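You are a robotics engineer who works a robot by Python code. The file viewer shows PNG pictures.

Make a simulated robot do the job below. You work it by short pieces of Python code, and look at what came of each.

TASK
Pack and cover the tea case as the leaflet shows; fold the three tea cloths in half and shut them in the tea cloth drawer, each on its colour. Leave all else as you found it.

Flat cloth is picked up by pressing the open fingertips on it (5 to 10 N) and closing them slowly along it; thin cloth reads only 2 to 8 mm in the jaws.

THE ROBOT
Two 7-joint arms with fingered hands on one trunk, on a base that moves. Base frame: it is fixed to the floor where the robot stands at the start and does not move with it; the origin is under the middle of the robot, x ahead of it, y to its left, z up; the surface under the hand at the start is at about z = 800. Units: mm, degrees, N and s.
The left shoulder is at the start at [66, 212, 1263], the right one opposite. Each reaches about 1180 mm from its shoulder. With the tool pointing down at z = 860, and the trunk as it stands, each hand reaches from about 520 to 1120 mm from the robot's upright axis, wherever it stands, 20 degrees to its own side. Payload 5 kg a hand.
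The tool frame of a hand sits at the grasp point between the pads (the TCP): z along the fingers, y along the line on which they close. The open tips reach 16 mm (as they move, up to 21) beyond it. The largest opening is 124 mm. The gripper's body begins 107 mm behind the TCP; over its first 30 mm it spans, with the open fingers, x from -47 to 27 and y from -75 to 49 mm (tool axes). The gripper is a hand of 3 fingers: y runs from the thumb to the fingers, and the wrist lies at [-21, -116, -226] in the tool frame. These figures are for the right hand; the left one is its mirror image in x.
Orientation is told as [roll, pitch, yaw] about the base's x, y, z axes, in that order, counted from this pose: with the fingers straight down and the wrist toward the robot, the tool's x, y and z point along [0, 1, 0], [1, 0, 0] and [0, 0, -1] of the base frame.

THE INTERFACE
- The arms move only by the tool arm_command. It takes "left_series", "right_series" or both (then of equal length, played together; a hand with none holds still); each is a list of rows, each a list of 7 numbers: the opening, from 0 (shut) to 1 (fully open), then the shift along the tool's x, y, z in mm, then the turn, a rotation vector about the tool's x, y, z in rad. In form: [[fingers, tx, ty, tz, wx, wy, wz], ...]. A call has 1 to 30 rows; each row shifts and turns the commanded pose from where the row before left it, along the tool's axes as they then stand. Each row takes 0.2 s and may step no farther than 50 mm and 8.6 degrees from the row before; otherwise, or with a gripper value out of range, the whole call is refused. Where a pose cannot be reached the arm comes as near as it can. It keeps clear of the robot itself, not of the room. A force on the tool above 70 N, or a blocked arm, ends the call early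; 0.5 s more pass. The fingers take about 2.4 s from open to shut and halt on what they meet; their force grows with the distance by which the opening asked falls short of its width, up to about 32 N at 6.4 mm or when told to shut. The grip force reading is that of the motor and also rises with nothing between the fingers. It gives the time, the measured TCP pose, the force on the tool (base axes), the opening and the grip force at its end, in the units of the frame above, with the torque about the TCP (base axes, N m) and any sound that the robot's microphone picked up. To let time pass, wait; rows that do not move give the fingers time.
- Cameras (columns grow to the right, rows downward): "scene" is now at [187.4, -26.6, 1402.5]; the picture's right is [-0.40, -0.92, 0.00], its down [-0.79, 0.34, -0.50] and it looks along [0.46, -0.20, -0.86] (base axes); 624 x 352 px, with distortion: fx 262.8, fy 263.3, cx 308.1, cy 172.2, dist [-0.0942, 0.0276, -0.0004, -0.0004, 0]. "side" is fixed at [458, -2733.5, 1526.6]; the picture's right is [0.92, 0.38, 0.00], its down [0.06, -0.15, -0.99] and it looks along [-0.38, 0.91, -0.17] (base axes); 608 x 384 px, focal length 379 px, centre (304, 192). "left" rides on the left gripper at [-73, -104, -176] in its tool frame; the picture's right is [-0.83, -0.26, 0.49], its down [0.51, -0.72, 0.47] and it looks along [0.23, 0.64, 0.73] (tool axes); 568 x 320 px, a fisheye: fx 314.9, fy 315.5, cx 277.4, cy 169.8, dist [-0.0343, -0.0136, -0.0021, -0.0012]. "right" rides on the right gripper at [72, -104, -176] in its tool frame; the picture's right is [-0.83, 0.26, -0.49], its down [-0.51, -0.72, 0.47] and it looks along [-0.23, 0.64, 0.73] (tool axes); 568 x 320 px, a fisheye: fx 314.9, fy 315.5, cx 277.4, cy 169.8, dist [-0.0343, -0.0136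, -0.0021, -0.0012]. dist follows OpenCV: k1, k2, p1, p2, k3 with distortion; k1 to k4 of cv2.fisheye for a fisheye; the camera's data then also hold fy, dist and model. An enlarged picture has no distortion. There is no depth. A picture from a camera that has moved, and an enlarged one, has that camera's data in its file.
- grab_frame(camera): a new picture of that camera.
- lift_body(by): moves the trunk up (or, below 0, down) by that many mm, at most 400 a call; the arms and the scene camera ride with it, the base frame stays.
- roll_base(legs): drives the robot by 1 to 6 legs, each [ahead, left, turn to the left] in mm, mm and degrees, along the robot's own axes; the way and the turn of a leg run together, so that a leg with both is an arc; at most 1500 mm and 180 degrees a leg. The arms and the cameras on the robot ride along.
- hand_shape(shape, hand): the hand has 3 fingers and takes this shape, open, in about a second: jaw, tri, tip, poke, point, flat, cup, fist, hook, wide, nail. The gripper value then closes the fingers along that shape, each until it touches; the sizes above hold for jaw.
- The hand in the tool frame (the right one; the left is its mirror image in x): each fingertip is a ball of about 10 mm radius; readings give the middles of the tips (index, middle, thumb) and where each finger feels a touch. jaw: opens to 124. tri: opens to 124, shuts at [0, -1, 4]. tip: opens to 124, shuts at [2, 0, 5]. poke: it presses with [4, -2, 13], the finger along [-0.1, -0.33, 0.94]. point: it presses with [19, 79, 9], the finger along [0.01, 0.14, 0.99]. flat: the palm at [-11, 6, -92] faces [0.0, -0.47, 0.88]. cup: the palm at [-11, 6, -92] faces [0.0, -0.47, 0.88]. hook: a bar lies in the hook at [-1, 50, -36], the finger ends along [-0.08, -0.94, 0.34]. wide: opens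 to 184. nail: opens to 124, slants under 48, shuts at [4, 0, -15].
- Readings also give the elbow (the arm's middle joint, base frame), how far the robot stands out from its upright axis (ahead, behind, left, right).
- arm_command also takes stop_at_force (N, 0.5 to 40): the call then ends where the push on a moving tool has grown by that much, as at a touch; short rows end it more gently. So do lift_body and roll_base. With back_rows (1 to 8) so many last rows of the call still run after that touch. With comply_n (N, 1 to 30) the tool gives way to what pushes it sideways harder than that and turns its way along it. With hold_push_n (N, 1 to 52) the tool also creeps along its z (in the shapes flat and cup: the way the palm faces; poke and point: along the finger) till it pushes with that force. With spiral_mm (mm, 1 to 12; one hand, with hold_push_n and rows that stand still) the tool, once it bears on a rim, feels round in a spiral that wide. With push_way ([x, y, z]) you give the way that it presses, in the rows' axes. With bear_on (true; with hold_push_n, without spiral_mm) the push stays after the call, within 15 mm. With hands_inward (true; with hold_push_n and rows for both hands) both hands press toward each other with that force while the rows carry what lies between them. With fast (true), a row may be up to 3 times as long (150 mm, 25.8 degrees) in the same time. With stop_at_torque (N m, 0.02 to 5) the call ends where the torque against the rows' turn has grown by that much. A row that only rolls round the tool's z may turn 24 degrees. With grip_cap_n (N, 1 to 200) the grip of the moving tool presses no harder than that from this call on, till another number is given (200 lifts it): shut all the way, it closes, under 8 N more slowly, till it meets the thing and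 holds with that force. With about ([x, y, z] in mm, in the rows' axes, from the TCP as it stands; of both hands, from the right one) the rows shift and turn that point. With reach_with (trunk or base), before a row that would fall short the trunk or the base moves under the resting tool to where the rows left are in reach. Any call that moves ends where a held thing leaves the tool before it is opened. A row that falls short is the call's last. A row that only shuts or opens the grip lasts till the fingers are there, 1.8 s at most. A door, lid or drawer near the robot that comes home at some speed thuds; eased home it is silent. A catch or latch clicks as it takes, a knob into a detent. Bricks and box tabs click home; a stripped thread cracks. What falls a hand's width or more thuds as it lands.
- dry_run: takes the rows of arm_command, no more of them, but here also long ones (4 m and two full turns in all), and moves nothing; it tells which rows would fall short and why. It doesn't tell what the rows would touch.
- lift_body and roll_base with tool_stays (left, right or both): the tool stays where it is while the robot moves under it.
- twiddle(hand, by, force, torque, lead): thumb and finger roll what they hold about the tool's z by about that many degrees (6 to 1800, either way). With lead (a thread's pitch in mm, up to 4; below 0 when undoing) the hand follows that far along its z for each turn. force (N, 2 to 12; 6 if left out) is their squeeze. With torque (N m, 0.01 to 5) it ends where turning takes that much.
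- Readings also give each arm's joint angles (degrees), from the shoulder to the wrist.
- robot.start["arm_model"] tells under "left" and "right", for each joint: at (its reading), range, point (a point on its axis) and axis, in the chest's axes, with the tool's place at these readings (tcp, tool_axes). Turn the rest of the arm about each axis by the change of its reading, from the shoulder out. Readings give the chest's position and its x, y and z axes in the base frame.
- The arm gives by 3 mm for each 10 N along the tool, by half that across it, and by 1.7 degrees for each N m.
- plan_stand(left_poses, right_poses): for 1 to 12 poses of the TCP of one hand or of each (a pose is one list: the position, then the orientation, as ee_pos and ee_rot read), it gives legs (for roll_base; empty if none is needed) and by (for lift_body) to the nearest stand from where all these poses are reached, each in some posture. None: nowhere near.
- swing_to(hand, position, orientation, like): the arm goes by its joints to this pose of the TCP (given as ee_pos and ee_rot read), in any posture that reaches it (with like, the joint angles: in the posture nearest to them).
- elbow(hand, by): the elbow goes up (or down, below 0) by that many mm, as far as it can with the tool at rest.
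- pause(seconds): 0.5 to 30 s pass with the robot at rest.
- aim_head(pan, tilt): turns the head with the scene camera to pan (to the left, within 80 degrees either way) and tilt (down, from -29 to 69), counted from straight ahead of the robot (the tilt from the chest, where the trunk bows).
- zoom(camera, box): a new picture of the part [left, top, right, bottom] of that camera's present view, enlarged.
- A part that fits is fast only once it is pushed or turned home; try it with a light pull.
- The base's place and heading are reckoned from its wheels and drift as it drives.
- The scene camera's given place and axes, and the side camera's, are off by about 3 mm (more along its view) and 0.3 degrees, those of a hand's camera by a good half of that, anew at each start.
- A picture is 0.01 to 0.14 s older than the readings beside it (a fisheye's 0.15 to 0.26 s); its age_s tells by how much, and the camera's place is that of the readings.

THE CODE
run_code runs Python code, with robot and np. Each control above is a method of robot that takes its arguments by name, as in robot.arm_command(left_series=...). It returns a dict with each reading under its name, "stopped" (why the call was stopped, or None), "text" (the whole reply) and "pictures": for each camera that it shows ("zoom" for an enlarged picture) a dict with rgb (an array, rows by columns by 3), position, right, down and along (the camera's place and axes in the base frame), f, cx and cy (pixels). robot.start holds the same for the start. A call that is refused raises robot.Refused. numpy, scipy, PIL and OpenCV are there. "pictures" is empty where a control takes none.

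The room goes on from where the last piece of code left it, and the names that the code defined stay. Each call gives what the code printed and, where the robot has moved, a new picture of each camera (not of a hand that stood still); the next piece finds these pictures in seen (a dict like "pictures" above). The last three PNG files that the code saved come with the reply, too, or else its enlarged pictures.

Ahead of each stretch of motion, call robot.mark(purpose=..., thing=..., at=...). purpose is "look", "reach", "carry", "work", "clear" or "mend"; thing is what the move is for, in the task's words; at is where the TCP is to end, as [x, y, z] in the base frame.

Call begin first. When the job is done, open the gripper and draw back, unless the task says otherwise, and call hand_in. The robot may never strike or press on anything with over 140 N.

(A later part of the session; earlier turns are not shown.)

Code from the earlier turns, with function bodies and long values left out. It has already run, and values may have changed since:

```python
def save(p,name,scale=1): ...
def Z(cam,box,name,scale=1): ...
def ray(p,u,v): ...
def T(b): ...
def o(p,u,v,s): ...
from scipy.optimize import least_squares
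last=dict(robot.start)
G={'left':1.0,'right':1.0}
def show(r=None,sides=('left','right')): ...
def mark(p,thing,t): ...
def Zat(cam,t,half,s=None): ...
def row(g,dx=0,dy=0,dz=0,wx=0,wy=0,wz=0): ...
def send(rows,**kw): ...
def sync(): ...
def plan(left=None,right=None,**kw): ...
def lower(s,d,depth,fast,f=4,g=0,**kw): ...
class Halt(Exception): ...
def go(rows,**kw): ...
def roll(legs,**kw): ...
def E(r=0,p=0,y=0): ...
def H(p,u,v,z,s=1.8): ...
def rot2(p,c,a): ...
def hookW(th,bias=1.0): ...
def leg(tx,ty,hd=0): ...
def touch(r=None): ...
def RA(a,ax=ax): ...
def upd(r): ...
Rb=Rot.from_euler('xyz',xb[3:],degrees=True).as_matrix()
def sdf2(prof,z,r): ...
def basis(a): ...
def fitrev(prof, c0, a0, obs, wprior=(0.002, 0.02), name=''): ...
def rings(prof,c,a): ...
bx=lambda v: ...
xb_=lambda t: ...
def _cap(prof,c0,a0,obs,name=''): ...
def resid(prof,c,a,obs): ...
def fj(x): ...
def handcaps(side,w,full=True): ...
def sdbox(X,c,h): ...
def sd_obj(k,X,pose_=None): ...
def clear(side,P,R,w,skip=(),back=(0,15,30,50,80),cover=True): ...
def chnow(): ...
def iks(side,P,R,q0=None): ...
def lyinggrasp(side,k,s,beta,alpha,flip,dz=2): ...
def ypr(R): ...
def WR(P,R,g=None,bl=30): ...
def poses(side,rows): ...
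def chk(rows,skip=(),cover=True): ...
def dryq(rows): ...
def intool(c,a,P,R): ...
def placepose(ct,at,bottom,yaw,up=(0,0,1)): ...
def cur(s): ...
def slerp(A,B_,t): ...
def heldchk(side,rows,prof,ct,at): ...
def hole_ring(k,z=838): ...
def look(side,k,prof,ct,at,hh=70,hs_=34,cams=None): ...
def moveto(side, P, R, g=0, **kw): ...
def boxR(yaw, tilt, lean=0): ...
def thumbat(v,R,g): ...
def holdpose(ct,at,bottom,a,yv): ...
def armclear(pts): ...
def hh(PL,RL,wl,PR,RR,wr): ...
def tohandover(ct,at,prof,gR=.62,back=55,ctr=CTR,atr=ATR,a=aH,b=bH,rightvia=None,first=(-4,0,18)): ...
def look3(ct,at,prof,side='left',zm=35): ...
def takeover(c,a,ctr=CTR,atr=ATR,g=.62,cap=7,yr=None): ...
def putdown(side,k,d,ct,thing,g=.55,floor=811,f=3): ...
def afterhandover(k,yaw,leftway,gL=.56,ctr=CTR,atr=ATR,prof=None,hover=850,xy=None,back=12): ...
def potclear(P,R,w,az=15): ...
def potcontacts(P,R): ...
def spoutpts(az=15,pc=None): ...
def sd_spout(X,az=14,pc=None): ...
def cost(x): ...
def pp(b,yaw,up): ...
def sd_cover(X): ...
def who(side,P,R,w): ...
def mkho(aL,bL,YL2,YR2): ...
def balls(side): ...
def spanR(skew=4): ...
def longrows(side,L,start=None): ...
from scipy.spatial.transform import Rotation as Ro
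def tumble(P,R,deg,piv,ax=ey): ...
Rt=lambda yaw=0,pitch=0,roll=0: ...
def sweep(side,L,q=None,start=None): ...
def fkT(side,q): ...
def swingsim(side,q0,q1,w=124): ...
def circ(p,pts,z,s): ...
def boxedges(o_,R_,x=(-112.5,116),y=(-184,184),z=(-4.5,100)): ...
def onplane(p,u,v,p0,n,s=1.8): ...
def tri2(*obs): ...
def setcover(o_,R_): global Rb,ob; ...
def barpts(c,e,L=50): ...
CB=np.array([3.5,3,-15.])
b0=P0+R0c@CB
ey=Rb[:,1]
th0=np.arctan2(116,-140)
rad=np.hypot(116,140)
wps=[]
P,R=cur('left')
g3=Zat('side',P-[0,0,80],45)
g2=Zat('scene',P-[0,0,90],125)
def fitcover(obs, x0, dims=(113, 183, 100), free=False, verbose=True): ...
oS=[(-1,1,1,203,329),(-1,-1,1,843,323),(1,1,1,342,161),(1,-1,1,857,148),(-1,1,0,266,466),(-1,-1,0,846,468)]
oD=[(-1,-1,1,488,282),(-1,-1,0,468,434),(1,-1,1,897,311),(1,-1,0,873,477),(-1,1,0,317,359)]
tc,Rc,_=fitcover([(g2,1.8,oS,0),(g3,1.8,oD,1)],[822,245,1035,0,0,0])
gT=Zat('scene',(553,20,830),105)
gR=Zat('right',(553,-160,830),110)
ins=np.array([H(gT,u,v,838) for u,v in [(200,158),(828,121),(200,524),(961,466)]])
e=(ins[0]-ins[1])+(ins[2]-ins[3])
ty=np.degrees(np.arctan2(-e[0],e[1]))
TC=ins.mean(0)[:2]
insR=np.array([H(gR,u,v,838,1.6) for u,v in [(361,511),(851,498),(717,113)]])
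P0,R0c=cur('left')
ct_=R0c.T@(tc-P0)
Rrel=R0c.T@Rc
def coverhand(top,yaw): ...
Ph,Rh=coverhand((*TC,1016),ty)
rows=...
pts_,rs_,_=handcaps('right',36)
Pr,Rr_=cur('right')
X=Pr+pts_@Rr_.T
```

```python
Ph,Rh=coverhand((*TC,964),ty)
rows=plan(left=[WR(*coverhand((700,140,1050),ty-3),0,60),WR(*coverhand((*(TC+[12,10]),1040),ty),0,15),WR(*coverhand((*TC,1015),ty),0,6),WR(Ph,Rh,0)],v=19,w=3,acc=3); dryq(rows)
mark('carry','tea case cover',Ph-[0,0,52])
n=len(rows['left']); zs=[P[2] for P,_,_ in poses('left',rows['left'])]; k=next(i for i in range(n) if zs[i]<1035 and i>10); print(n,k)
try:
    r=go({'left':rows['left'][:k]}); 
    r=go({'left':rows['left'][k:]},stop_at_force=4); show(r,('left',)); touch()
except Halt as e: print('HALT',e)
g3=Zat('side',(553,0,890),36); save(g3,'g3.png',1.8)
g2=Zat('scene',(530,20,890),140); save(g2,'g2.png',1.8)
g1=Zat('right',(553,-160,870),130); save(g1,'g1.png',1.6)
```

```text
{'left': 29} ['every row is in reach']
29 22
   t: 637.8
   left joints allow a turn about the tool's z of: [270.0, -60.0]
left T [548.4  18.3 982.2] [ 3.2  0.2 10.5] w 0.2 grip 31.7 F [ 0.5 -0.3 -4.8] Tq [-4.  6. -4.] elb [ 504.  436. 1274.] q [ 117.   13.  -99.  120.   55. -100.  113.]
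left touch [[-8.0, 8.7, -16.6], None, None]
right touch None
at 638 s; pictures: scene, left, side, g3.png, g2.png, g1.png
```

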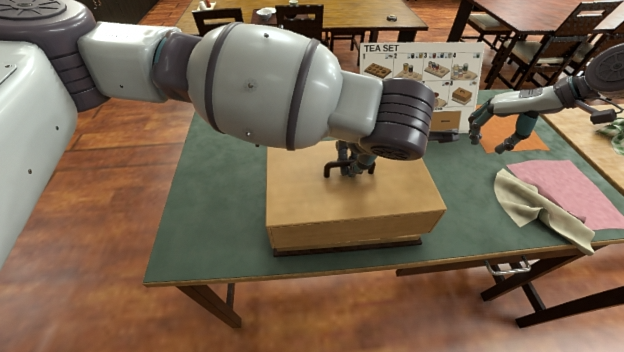

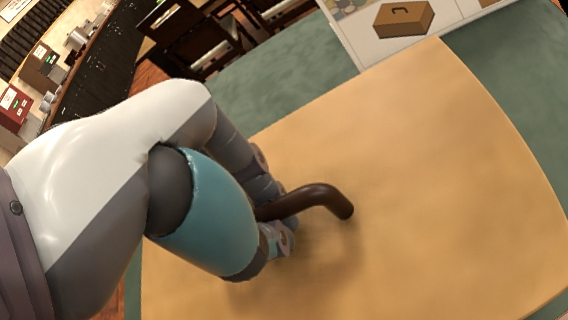

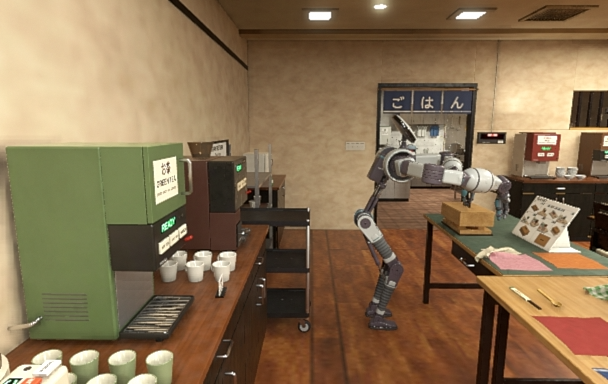

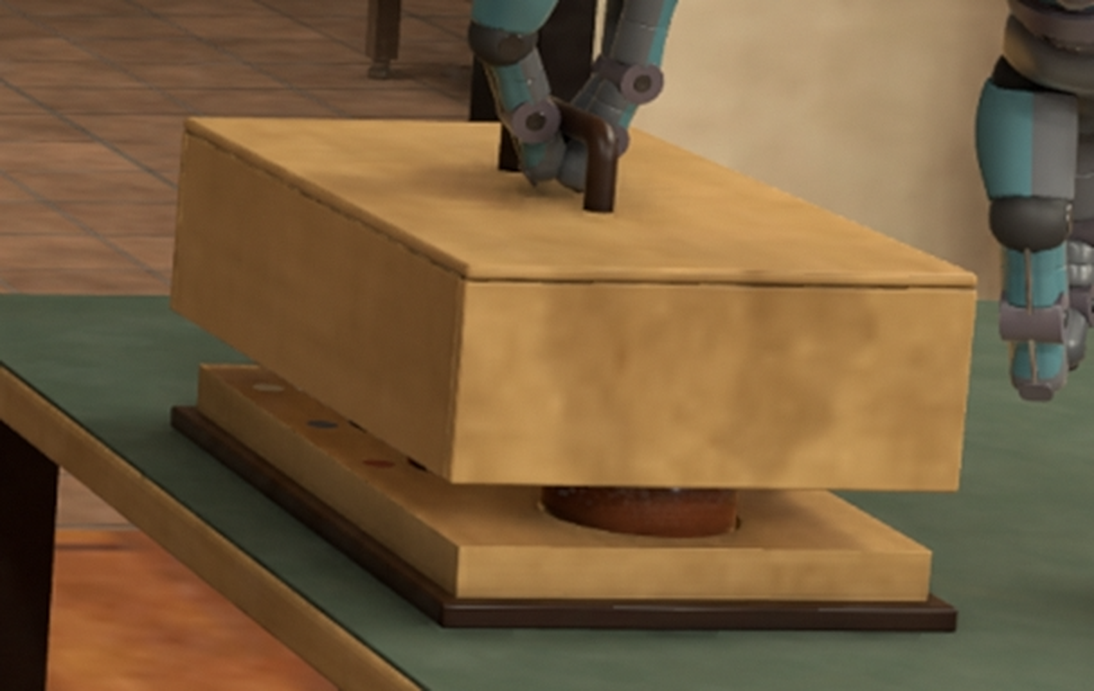

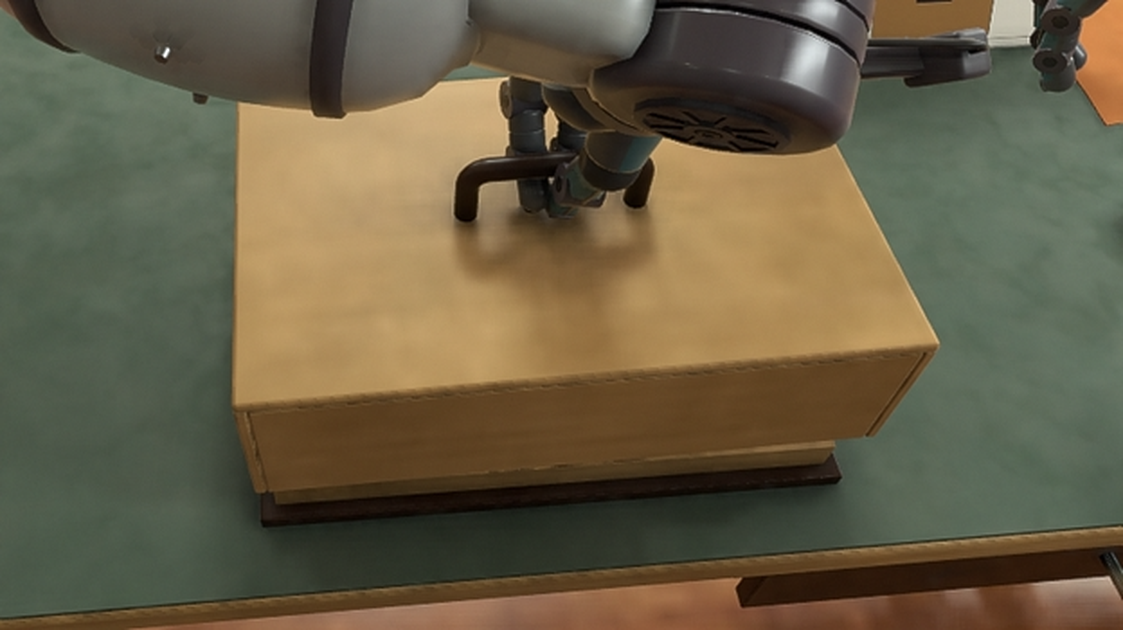

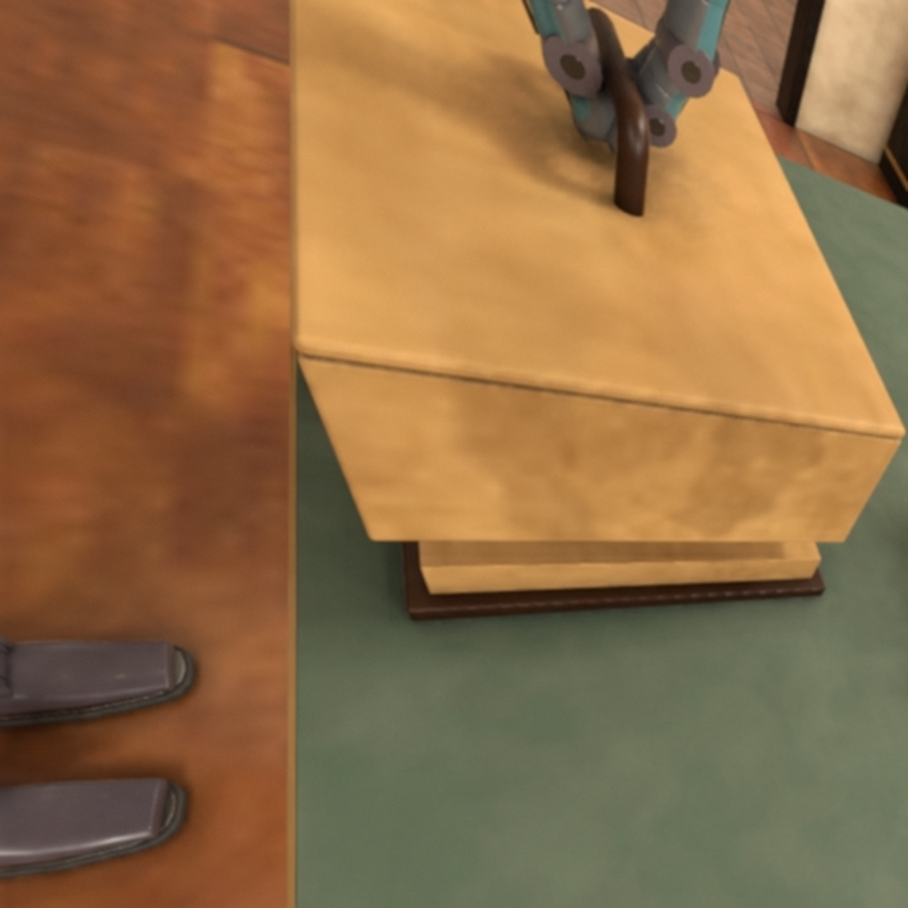

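```python
def relfit(obs,x0):
    Rt_=E(0,0,ty)
    def f(x):
        R=E(*x[3:6]); e=[]
        for j,(p,s,cv,tr_) in enumerate(obs):
            off=x[9+3*j:12+3*j]
            X=[(x[:3]+R@np.array([sx*x[6],sy*x[7],0 if t else -x[8]]),u,v) for sx,sy,t,u,v in cv]
            X+=[(np.array([*TC,0])+Rt_@np.array([sx*(105 if k<2 else 113),sy*(174.7 if k<2 else 183),(838,812,812)[k]]),u,v) for sx,sy,k,u,v in tr_]
            for Xp,u,v in X:
                O,D=ray(*o(p,u,v,s)); O=T(O); D=T(D); D/=np.linalg.norm(D); e+=list(np.cross(Xp+off-O,D))
            e+=list(off*(.01 if np.linalg.norm(T(p['position']))>2500 else .1))
        return np.r_[e,.3*(x[6:9]-[113,183,100])]
    s=least_squares(f,np.r_[x0,113,183,100,np.zeros(3*len(obs))]); x=s.x; R=E(*x[3:6]); bot=x[:3]-R[:,2]*x[8]
    print('top',x[:3].round(1),'rim centre',bot.round(1),'off',(bot[:2]-TC).round(1),'rpy',x[3:6].round(2).tolist(),'dims',x[6:9].round(1),'cams',x[9:].round(0),'max',abs(s.fun).max().round(1)); return x[:3],R,bot
oD=(g3,1.8,[(-1,1,1,186,118),(-1,-1,1,468,270),(1,-1,1,975,275),(-1,1,0,171,307),(-1,-1,0,450,483),(1,-1,0,958,490)],[(-1,1,0,200,366),(-1,-1,0,458,546),(1,-1,0,931,551),(-1,1,2,172,408),(-1,-1,2,443,603),(1,-1,2,957,609)])
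oS=(g2,1.8,[(-1,1,1,233,407),(-1,-1,1,938,344),(-1,1,0,257,492),(-1,-1,0,873,435)],[(-1,1,2,261,520),(-1,-1,2,841,476),(-1,1,1,275,503),(-1,-1,1,827,463)])
oR=(g1,1.6,[(-1,-1,1,296,345),(1,-1,1,903,430),(1,1,1,735,73),(-1,-1,0,370,539),(1,-1,0,845,541)],[(-1,-1,0,420,567),(1,-1,0,820,560),(-1,-1,2,409,611),(1,-1,2,824,588)])
tc,Rc,bot=relfit([oD,oS,oR],[*TC,964,0,0,2]); relfit([oD,oS],[*TC,964,0,0,2]); relfit([oS,oR],[*TC,964,0,0,2]);
```

```text
top [549.5  23.6 966.2] rim centre [548.5  23.3 867.2] off [-4.   0.5] rpy [-0.15, 0.56, 2.65] dims [113.1 180.   99.1] cams [ 6. -7. -5. -2.  1.  6.  3. -4. -1.] max 7.1
top [552.4  24.2 966.4] rim centre [550.7  23.6 867. ] off [-1.9  0.8] rpy [-0.29, 1.03, 2.23] dims [115.8 178.6  99.4] cams [10.  4. -8. -3.  1.  7.] max 7.0
top [548.3  24.8 964. ] rim centre [547.4  24.  866.2] off [-5.2  1.2] rpy [-0.44, 0.54, 3.14] dims [111.9 181.4  97.8] cams [-1.  0.  5.  3. -5.  2.] max 1.5
at 638 s; pictures: none, as the robot has not moved
```

```python
def relfit(obs,x0):
    Rt_=E(0,0,ty); n=len(obs)
    def f(x):
        R=E(*x[3:6]); e=[]
        for j,(p,s,cv,tr_) in enumerate(obs):
            off=x[9+4*j:12+4*j]; Q=E(0,0,x[12+4*j]); C=np.array([*TC,830]); far=np.linalg.norm(T(p['position']))>2500
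            X=[(x[:3]+R@np.array([sx*x[6],sy*x[7],0 if t else -x[8]]),u,v) for sx,sy,t,u,v in cv]
            X+=[(np.array([*TC,0])+Rt_@np.array([sx*(105 if k<2 else 113),sy*(174.7 if k<2 else 183),(838,812,812)[k]]),u,v) for sx,sy,k,u,v in tr_]
            for Xp,u,v in X:
                O,D=ray(*o(p,u,v,s)); O=T(O); D=T(D); D/=np.linalg.norm(D); e+=list(np.cross(C+Q@(Xp-C)+off-O,D))
            e+=list(off*(.002 if far else .1))+[x[12+4*j]*(.01 if far else 1)]
        return np.r_[e,.3*(x[6:9]-[113,183,100])]
    s=least_squares(f,np.r_[x0,113,183,100,np.zeros(4*n)]); x=s.x; R=E(*x[3:6]); bot=x[:3]-R[:,2]*x[8]
    print('top',x[:3].round(1),'rim centre',bot.round(1),'off',(bot[:2]-TC).round(1),'rpy',x[3:6].round(2).tolist(),'dims',x[6:9].round(1),'cams',x[9:].round(1),'max',abs(s.fun).max().round(1)); return x[:3],R,bot
tc,Rc,bot=relfit([oD,oS,oR],[*TC,964,0,0,2]); relfit([oD,oS],[*TC,964,0,0,2]); relfit([oS,oR],[*TC,964,0,0,2]);
```

```text
top [549.6  24.5 963.8] rim centre [548.6  23.6 866. ] off [-4.   0.8] rpy [-0.46, 0.64, 2.93] dims [112.4 181.1  97.8] cams [-13.2 -59.9   8.3  -2.3  -1.5   0.4   5.4   0.    1.7  -5.1   1.9   0.5] max 1.5
top [550.1  24.8 963.6] rim centre [549.1  24.  865.7] off [-3.5  1.3] rpy [-0.44, 0.62, 3.04] dims [112.6 180.8  97.9] cams [-13.2 -59.6   8.2  -2.3  -1.9   0.4   6.   -0. ] max 1.5
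top [549.2  24.7 963.9] rim centre [547.9  24.  865.9] off [-4.7  1.2] rpy [-0.42, 0.76, 3.01] dims [112.6 181.1  98. ] cams [-1.2  0.3  5.4  0.   2.1 -5.2  1.8  0.5] max 1.4
at 638 s; pictures: none, as the robot has not moved
```

```python
sync(); G['left']=0; P0,R0c=cur('left'); cb_=R0c.T@(bot-P0); Rrel=R0c.T@Rc
def rimhand(c,yaw=ty): R=E(0,0,yaw)@Rrel.T; return np.array(c,float)-R@cb_,R
rows=plan(left=[WR(*rimhand((*TC,852)),0,4),WR(*rimhand((*TC,843)),0)],v=6,acc=3)
rows['left']+= [row(0)]*0
r=go(rows,stop_at_force=3); P,R=cur('left'); print('rim',P+R@cb_)
r=lower('left',(0,0),36,0,f=3); show(r,('left',)); touch(); P,R=cur('left'); print('rim',P+R@cb_)
g3=Zat('side',(553,0,870),36); save(g3,'g3.png',1.8)
g2=Zat('scene',(480,20,860),115); save(g2,'g2.png',1.8)
g1=Zat('right',(553,-160,850),120); save(g1,'g1.png',1.6)
```

```text
rim [552.   22.5 842.7]
STOPPED stopped in row 17 (left hand): the force on the tool changed by as much as was asked; the commanded pose now lies on the row's line, as far along as the tool got
   t: 643.4
   left joints allow a turn about the tool's z of: [270.0, -60.0]
   stopped in row 17 (left hand): the force on the tool changed by as much as was asked; the commanded pose now lies on the row's line, as far along as the tool got
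left T [550.9  15.5 929.9] [ 3.6 -0.8  9.3] w 0.2 grip 32.1 F [-0.5  0.2 -3.5] Tq [1. 2. 2.] elb [ 507.  429. 1249.] q [ 114.   12. -103.  119.   50.  -98.  114.]
left touch [[-8.3, 9.0, -14.6], None, None]
right touch None
rim [553.   22.  813.7]
at 643 s; pictures: scene, left, side, g3.png, g2.png, g1.png
```

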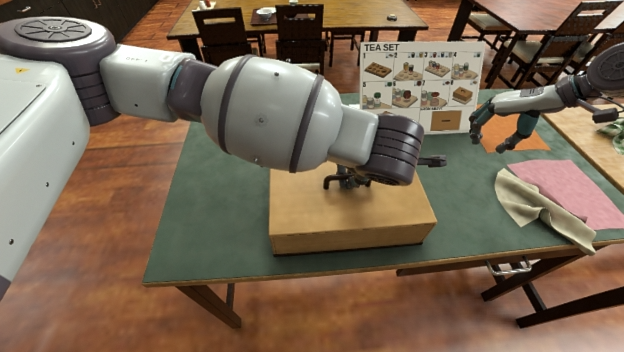

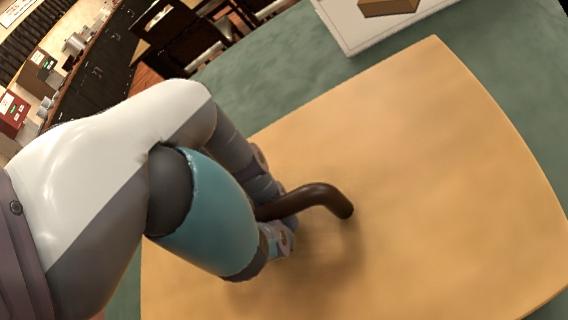

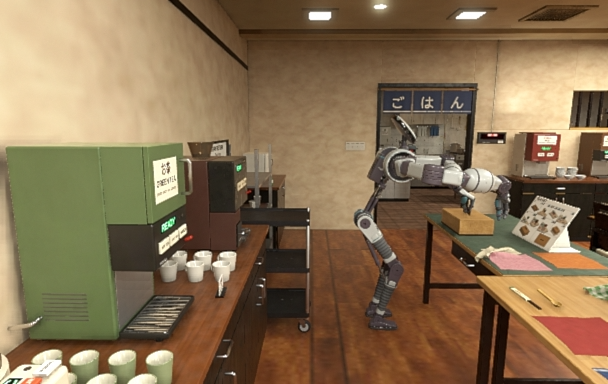

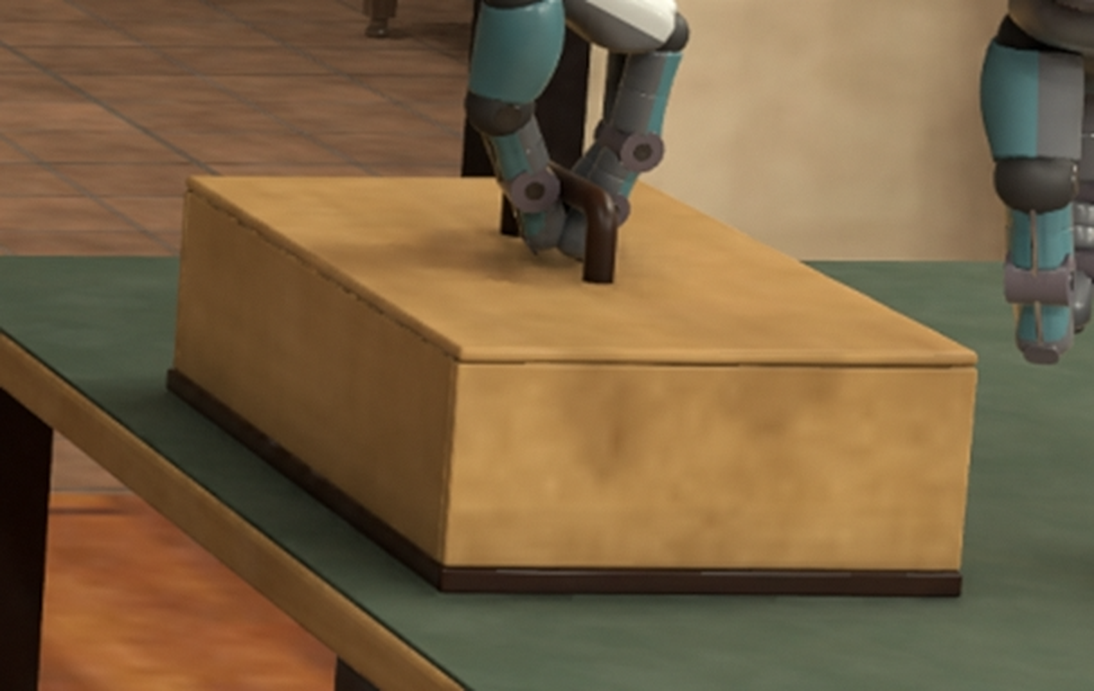

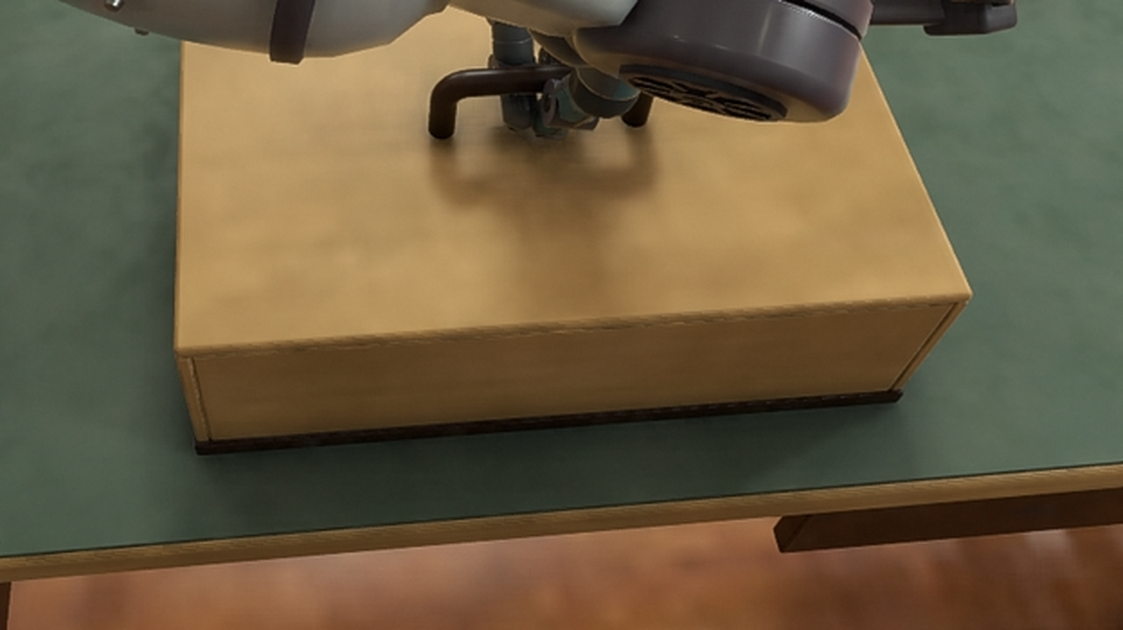

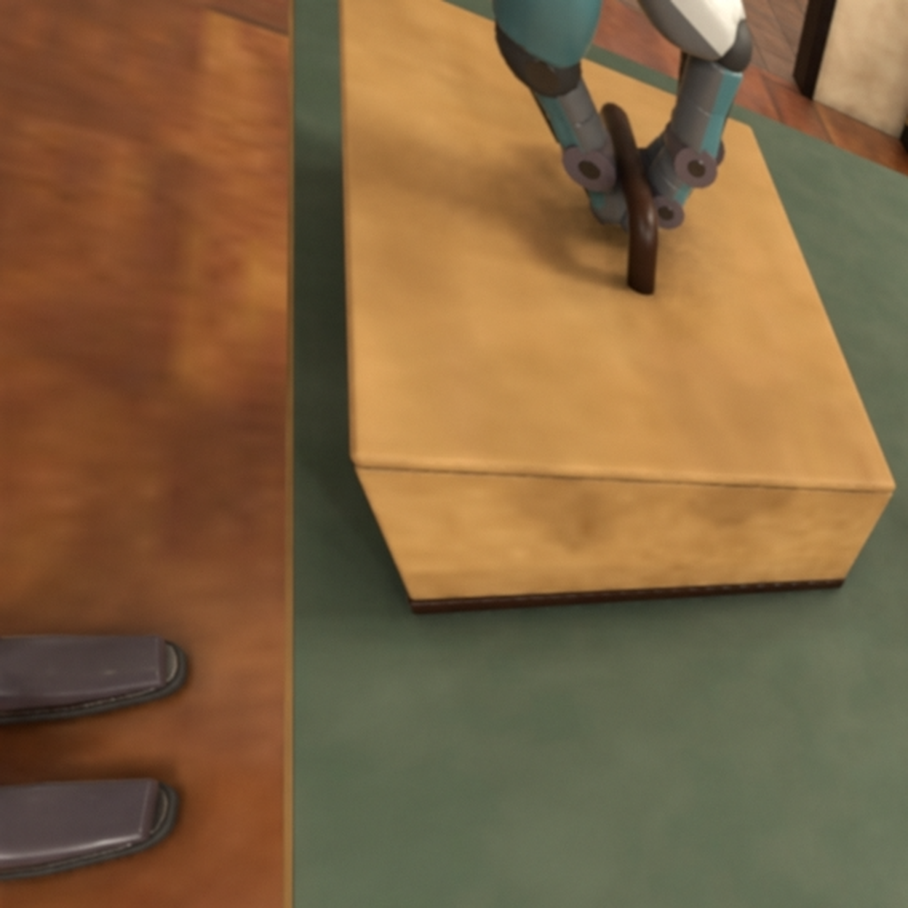

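```python
P,R=cur('left'); mark('clear','tea case cover',P+[0,0,90])
r=send({'left':[row(.45)]}); show(r,('left',)); touch(); print(last['left_fingertips'])
assert not last.get('left_touch') and last['left_width']>48
sync(); G['left']=.45; P,R=cur('left')
try:
    r=go(plan(left=[WR(P+[0,0,90],R,.45)],v=25)); 
except Halt as e: print('HALT',e)
show(last); touch()
g3=Zat('side',(553,0,890),36); save(g3,'g3.png',1.8)
```

```text
t: 645.4
   left joints allow a turn about the tool's z of: [270.0, -60.0]
left T [551.3  17.6 929.8] [ 3.6 -0.8  9.3] w 55.4 grip 0.0 F [ 0.6  0.3 -0.2] Tq [3. 1. 3.] elb [ 507.  429. 1249.] q [ 114.   12. -103.  119.   50.  -98.  114.]
left touch None
right touch None
[[-8.3, 37.7, 5.0], [16.1, 37.2, 4.8], [0.1, -39.2, 3.9]]
   t: 647.0
   left joints allow a turn about the tool's z of: [270.0, -70.0]
left T [ 551.5   17.2 1020.7] [ 3.5 -0.9  9.5] w 55.4 grip 0.1 F [0.5 0.5 0.1] Tq [ 2. -1.  0.] elb [ 505.  438. 1301.] q [ 120.   13.  -96.  120.   58. -101.  111.]
right T [ 628.  -344.5  975.4] [-0.1 -0.3 49.9] w 36.5 grip 0.1 F [0.5 0.9 0.2] Tq [ 2. -3. -3.] elb [ 142. -555. 1266.] q [ 128.   86. -111.  102.  113.  -51.  -41.]
left touch None
right touch None
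at 647 s; pictures: scene, left, side, g3.png
```

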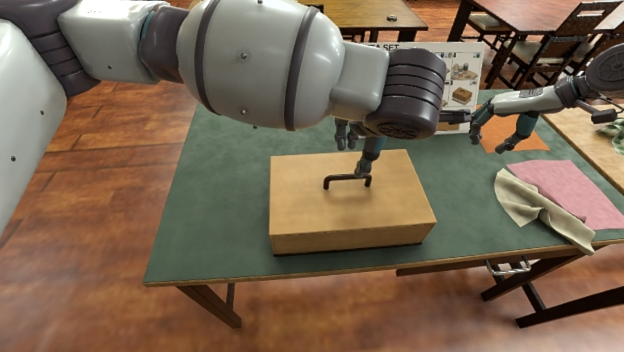

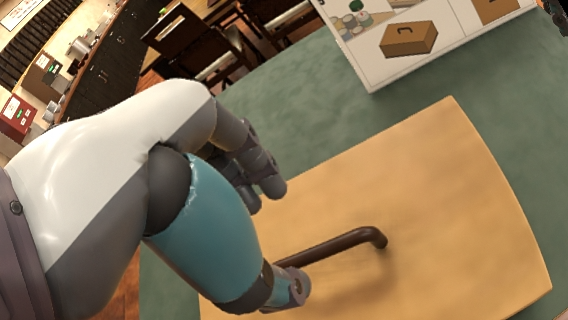

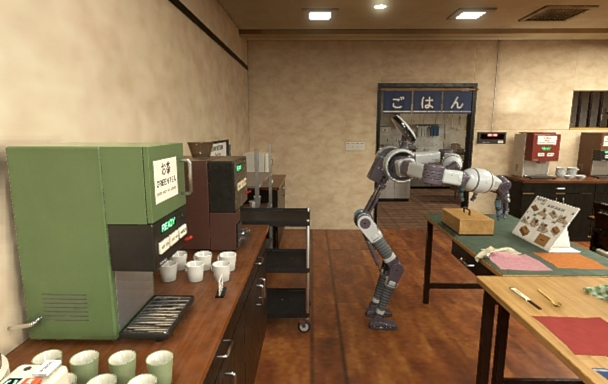

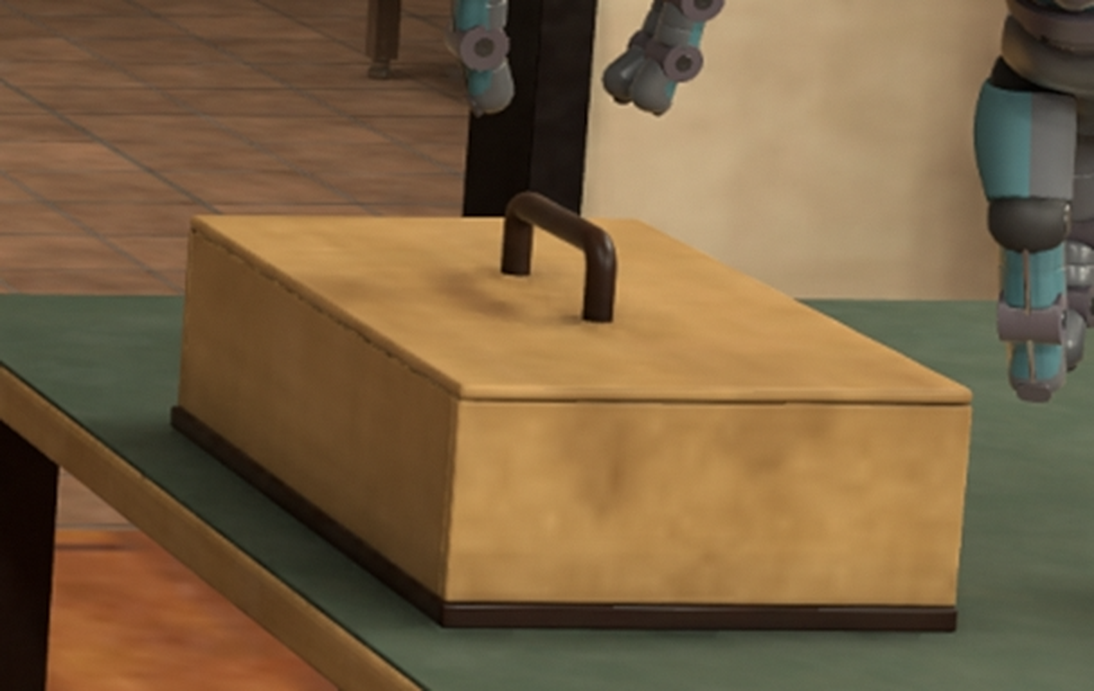

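```python
print(last['text'])
g2=Z('scene',[440,120,624,260],'g2.png',1.8)
g3=Z('scene',[380,230,624,352],'g3.png',1.8)
g1=Z('side',[330,180,608,384],'g1.png',1.8)
```

```text
t: 647.0
left_ee_pos: [508.2, 215.0, 1020.7]
left_ee_rot: [3.5, -0.9, 30.6]
left_contact_force: [0.3, 0.6, 0.1]
left_ft_torque: [0.02, 0.0, 0.0]
left_width: 55.4
left_grip_force: 0.1
left_shape: jaw
left_fingertips: [[-8.3, 37.7, 5.0], [16.1, 37.2, 4.8], [0.1, -39.2, 3.9]]
left_joint angles: [119.6, 13.2, -96.5, 120.3, 57.6, -101.2, 111.0]
left_elbow: [313.1, 590.7, 1301.0]
right_ee_pos: [710.0, -94.7, 975.4]
right_ee_rot: [-0.1, -0.3, 71.1]
right_contact_force: [0.1, 1.0, 0.2]
right_ft_torque: [0.03, -0.02, -0.03]
right_width: 36.5
right_grip_force: 0.1
right_shape: jaw
right_fingertips: [[7.2, 28.9, 5.0], [-16.0, 27.9, 5.7], [-0.2, -30.5, 4.4]]
right_joint angles: [127.9, 86.4, -111.1, 102.2, 112.8, -51.3, -41.4]
right_elbow: [332.9, -466.4, 1266.5]
left joints allow a turn about the tool's z of: [270.0, -70.0]
trunk travel left (down, up): [-455.0, 109.0]
robot x, y, heading: [-65.7, 112.1, 23.9]
stands out: [698.0, 260.0, 363.0, 764.0]
chest position: [-21.9, 131.3, 1272.3]
chest axes: [[0.8286, 0.366, -0.4237], [-0.404, 0.9147, 0.0], [0.3875, 0.1712, 0.9058]]
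head pan, tilt: [-5.0, 50.1]
at 647 s; pictures: g2.png, g3.png, g1.png
```

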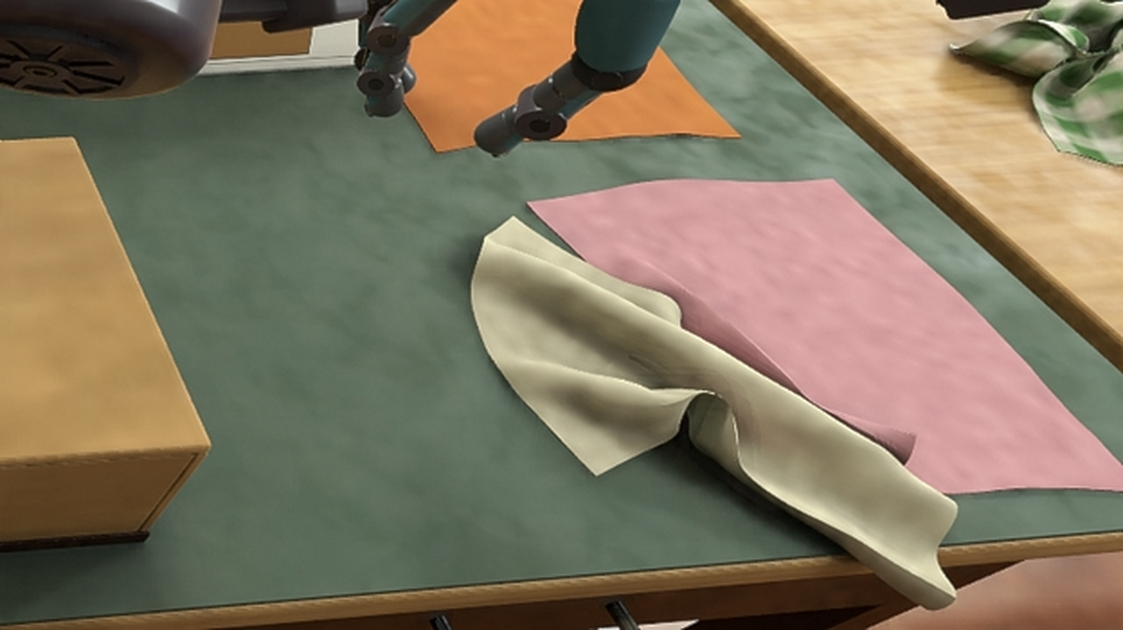

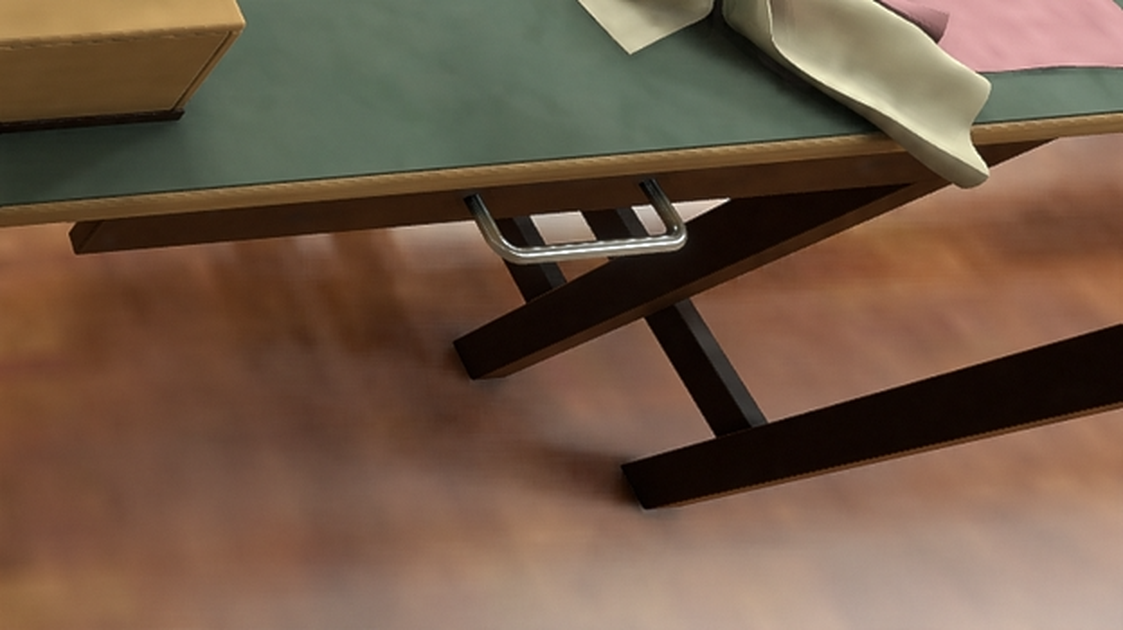

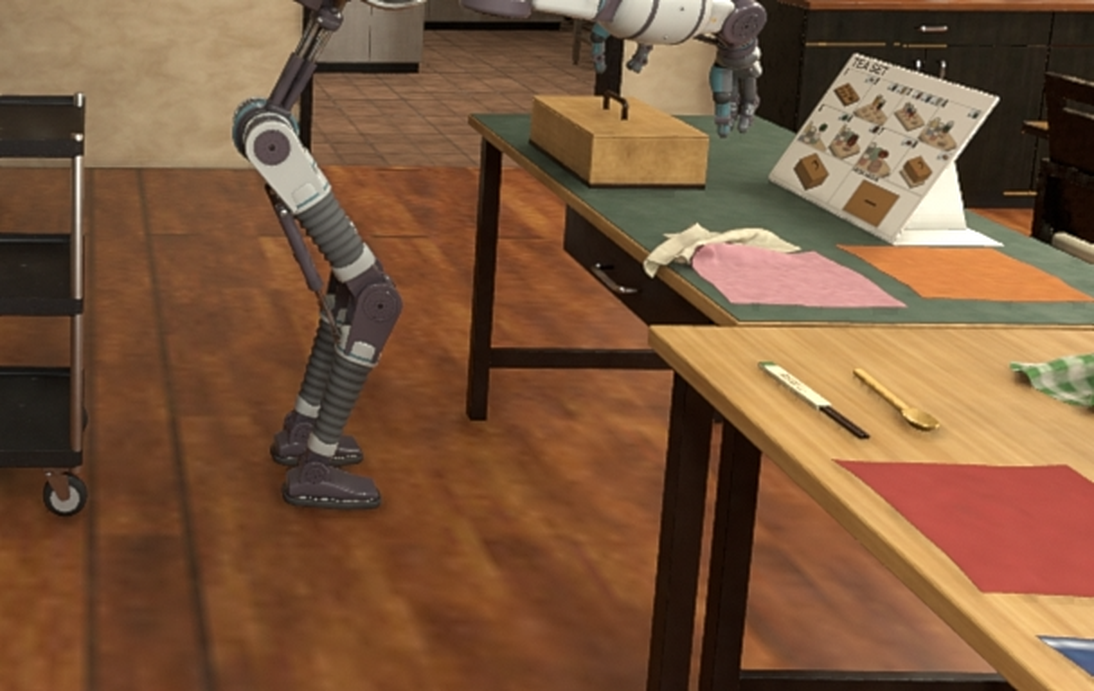

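```python
assert not last.get('left_touch') and not last.get('right_touch') and cur('left')[0][2]>1010
mark('reach','tea cloth drawer',(385,-454,716))
try:
    r=roll([leg(-140,-680,2.2)])
    r=upd(robot.aim_head(pan=8,tilt=50))
except Halt as e: print('HALT',e)
show(last)
g2=Z('scene',[150,40,560,330],'g2.png',1.8)
```

```text
base T [-136.5 -679.9] heading 3.45 [698.0, 260.0, 363.0, 765.0]
   t: 655.9
left T [ 438.7 -781.3 1020.6] [ 3.7 -0.8 10.2] w 55.4 grip 0.1 F [ 0.5 -1.  -0.8] Tq [-1.  4.  1.] elb [ 387. -363. 1297.] q [ 120.   13.  -96.  120.   58. -101.  111.]
right T [  519.5 -1142.7   976. ] [-0.2 -0.3 50.7] w 36.5 grip 0.1 F [-0.7 -0.5 -0.2] Tq [0. 1. 1.] elb [   38. -1358.  1264.] q [ 128.   86. -111.  102.  113.  -51.  -41.]
at 656 s; pictures: scene, right, left, side, g2.png
```

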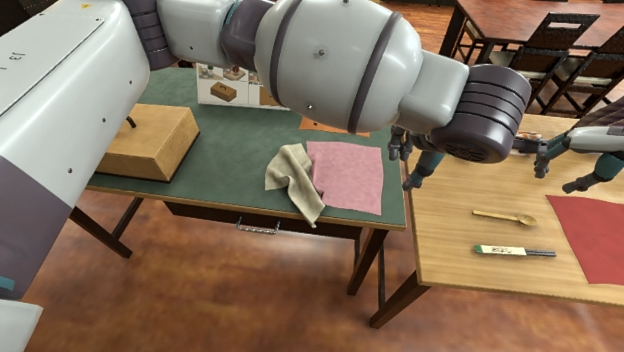

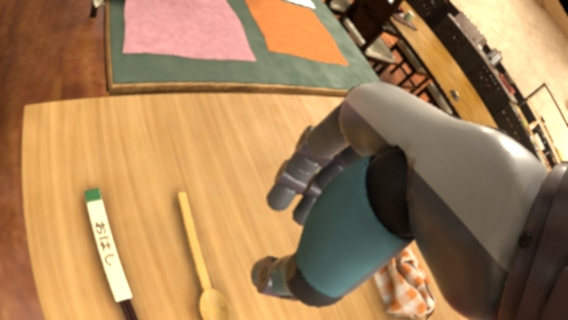

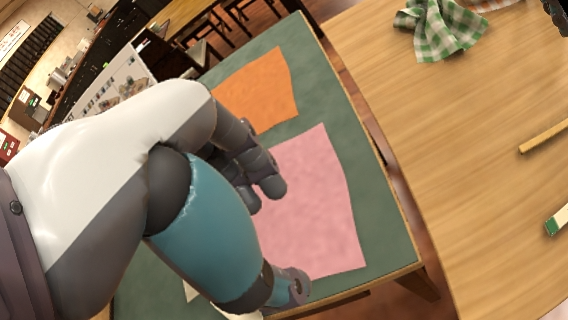

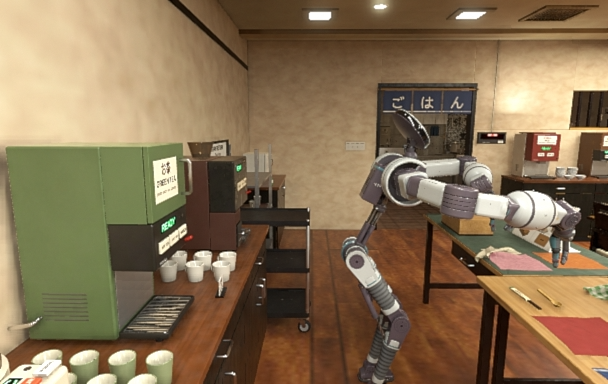

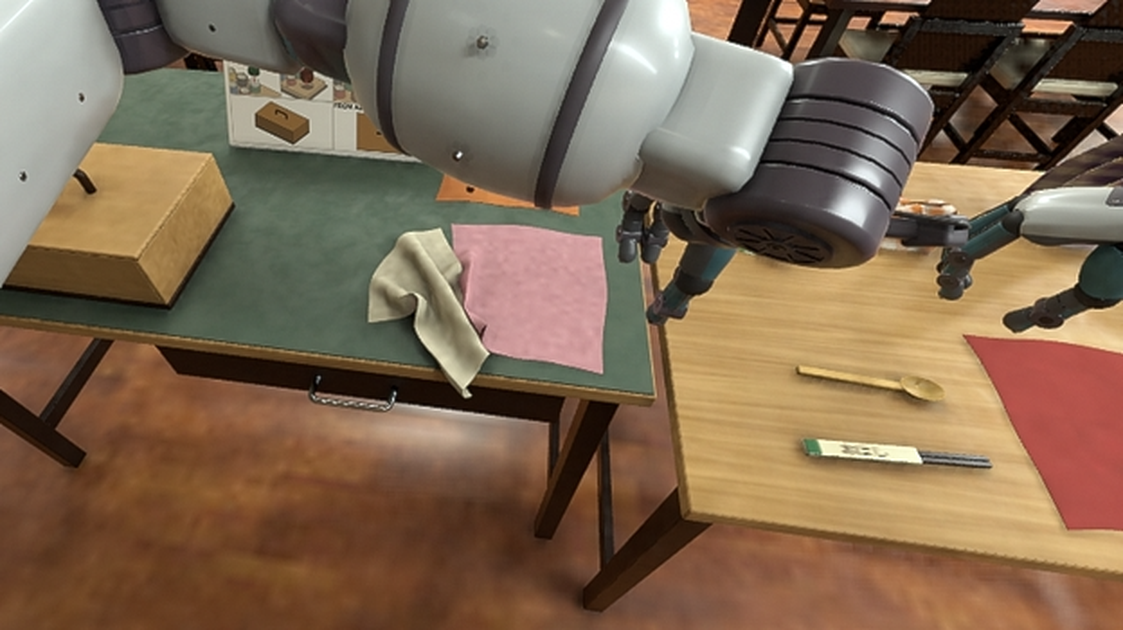

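```python
gA=Z('scene',[155,180,375,260],'g1.png',1.8)
gB=Z('scene',[245,128,420,240],'g2.png',1.8)
g3=Z('side',[455,235,545,290],'g3.png',1.8)
for n,(u,v) in dict(e1=(0,317),e2=(400,364),e3=(654,394),case=(170,307)).items(): print(n,H(g2,u,v,800))
```

```text
e1 [383.9  83.4 800. ]
e2 [ 422.1 -507.1  800. ]
e3 [ 443.6 -842.9  800. ]
case [ 449.5 -148.8  800. ]
at 656 s; pictures: g1.png, g2.png, g3.png
```

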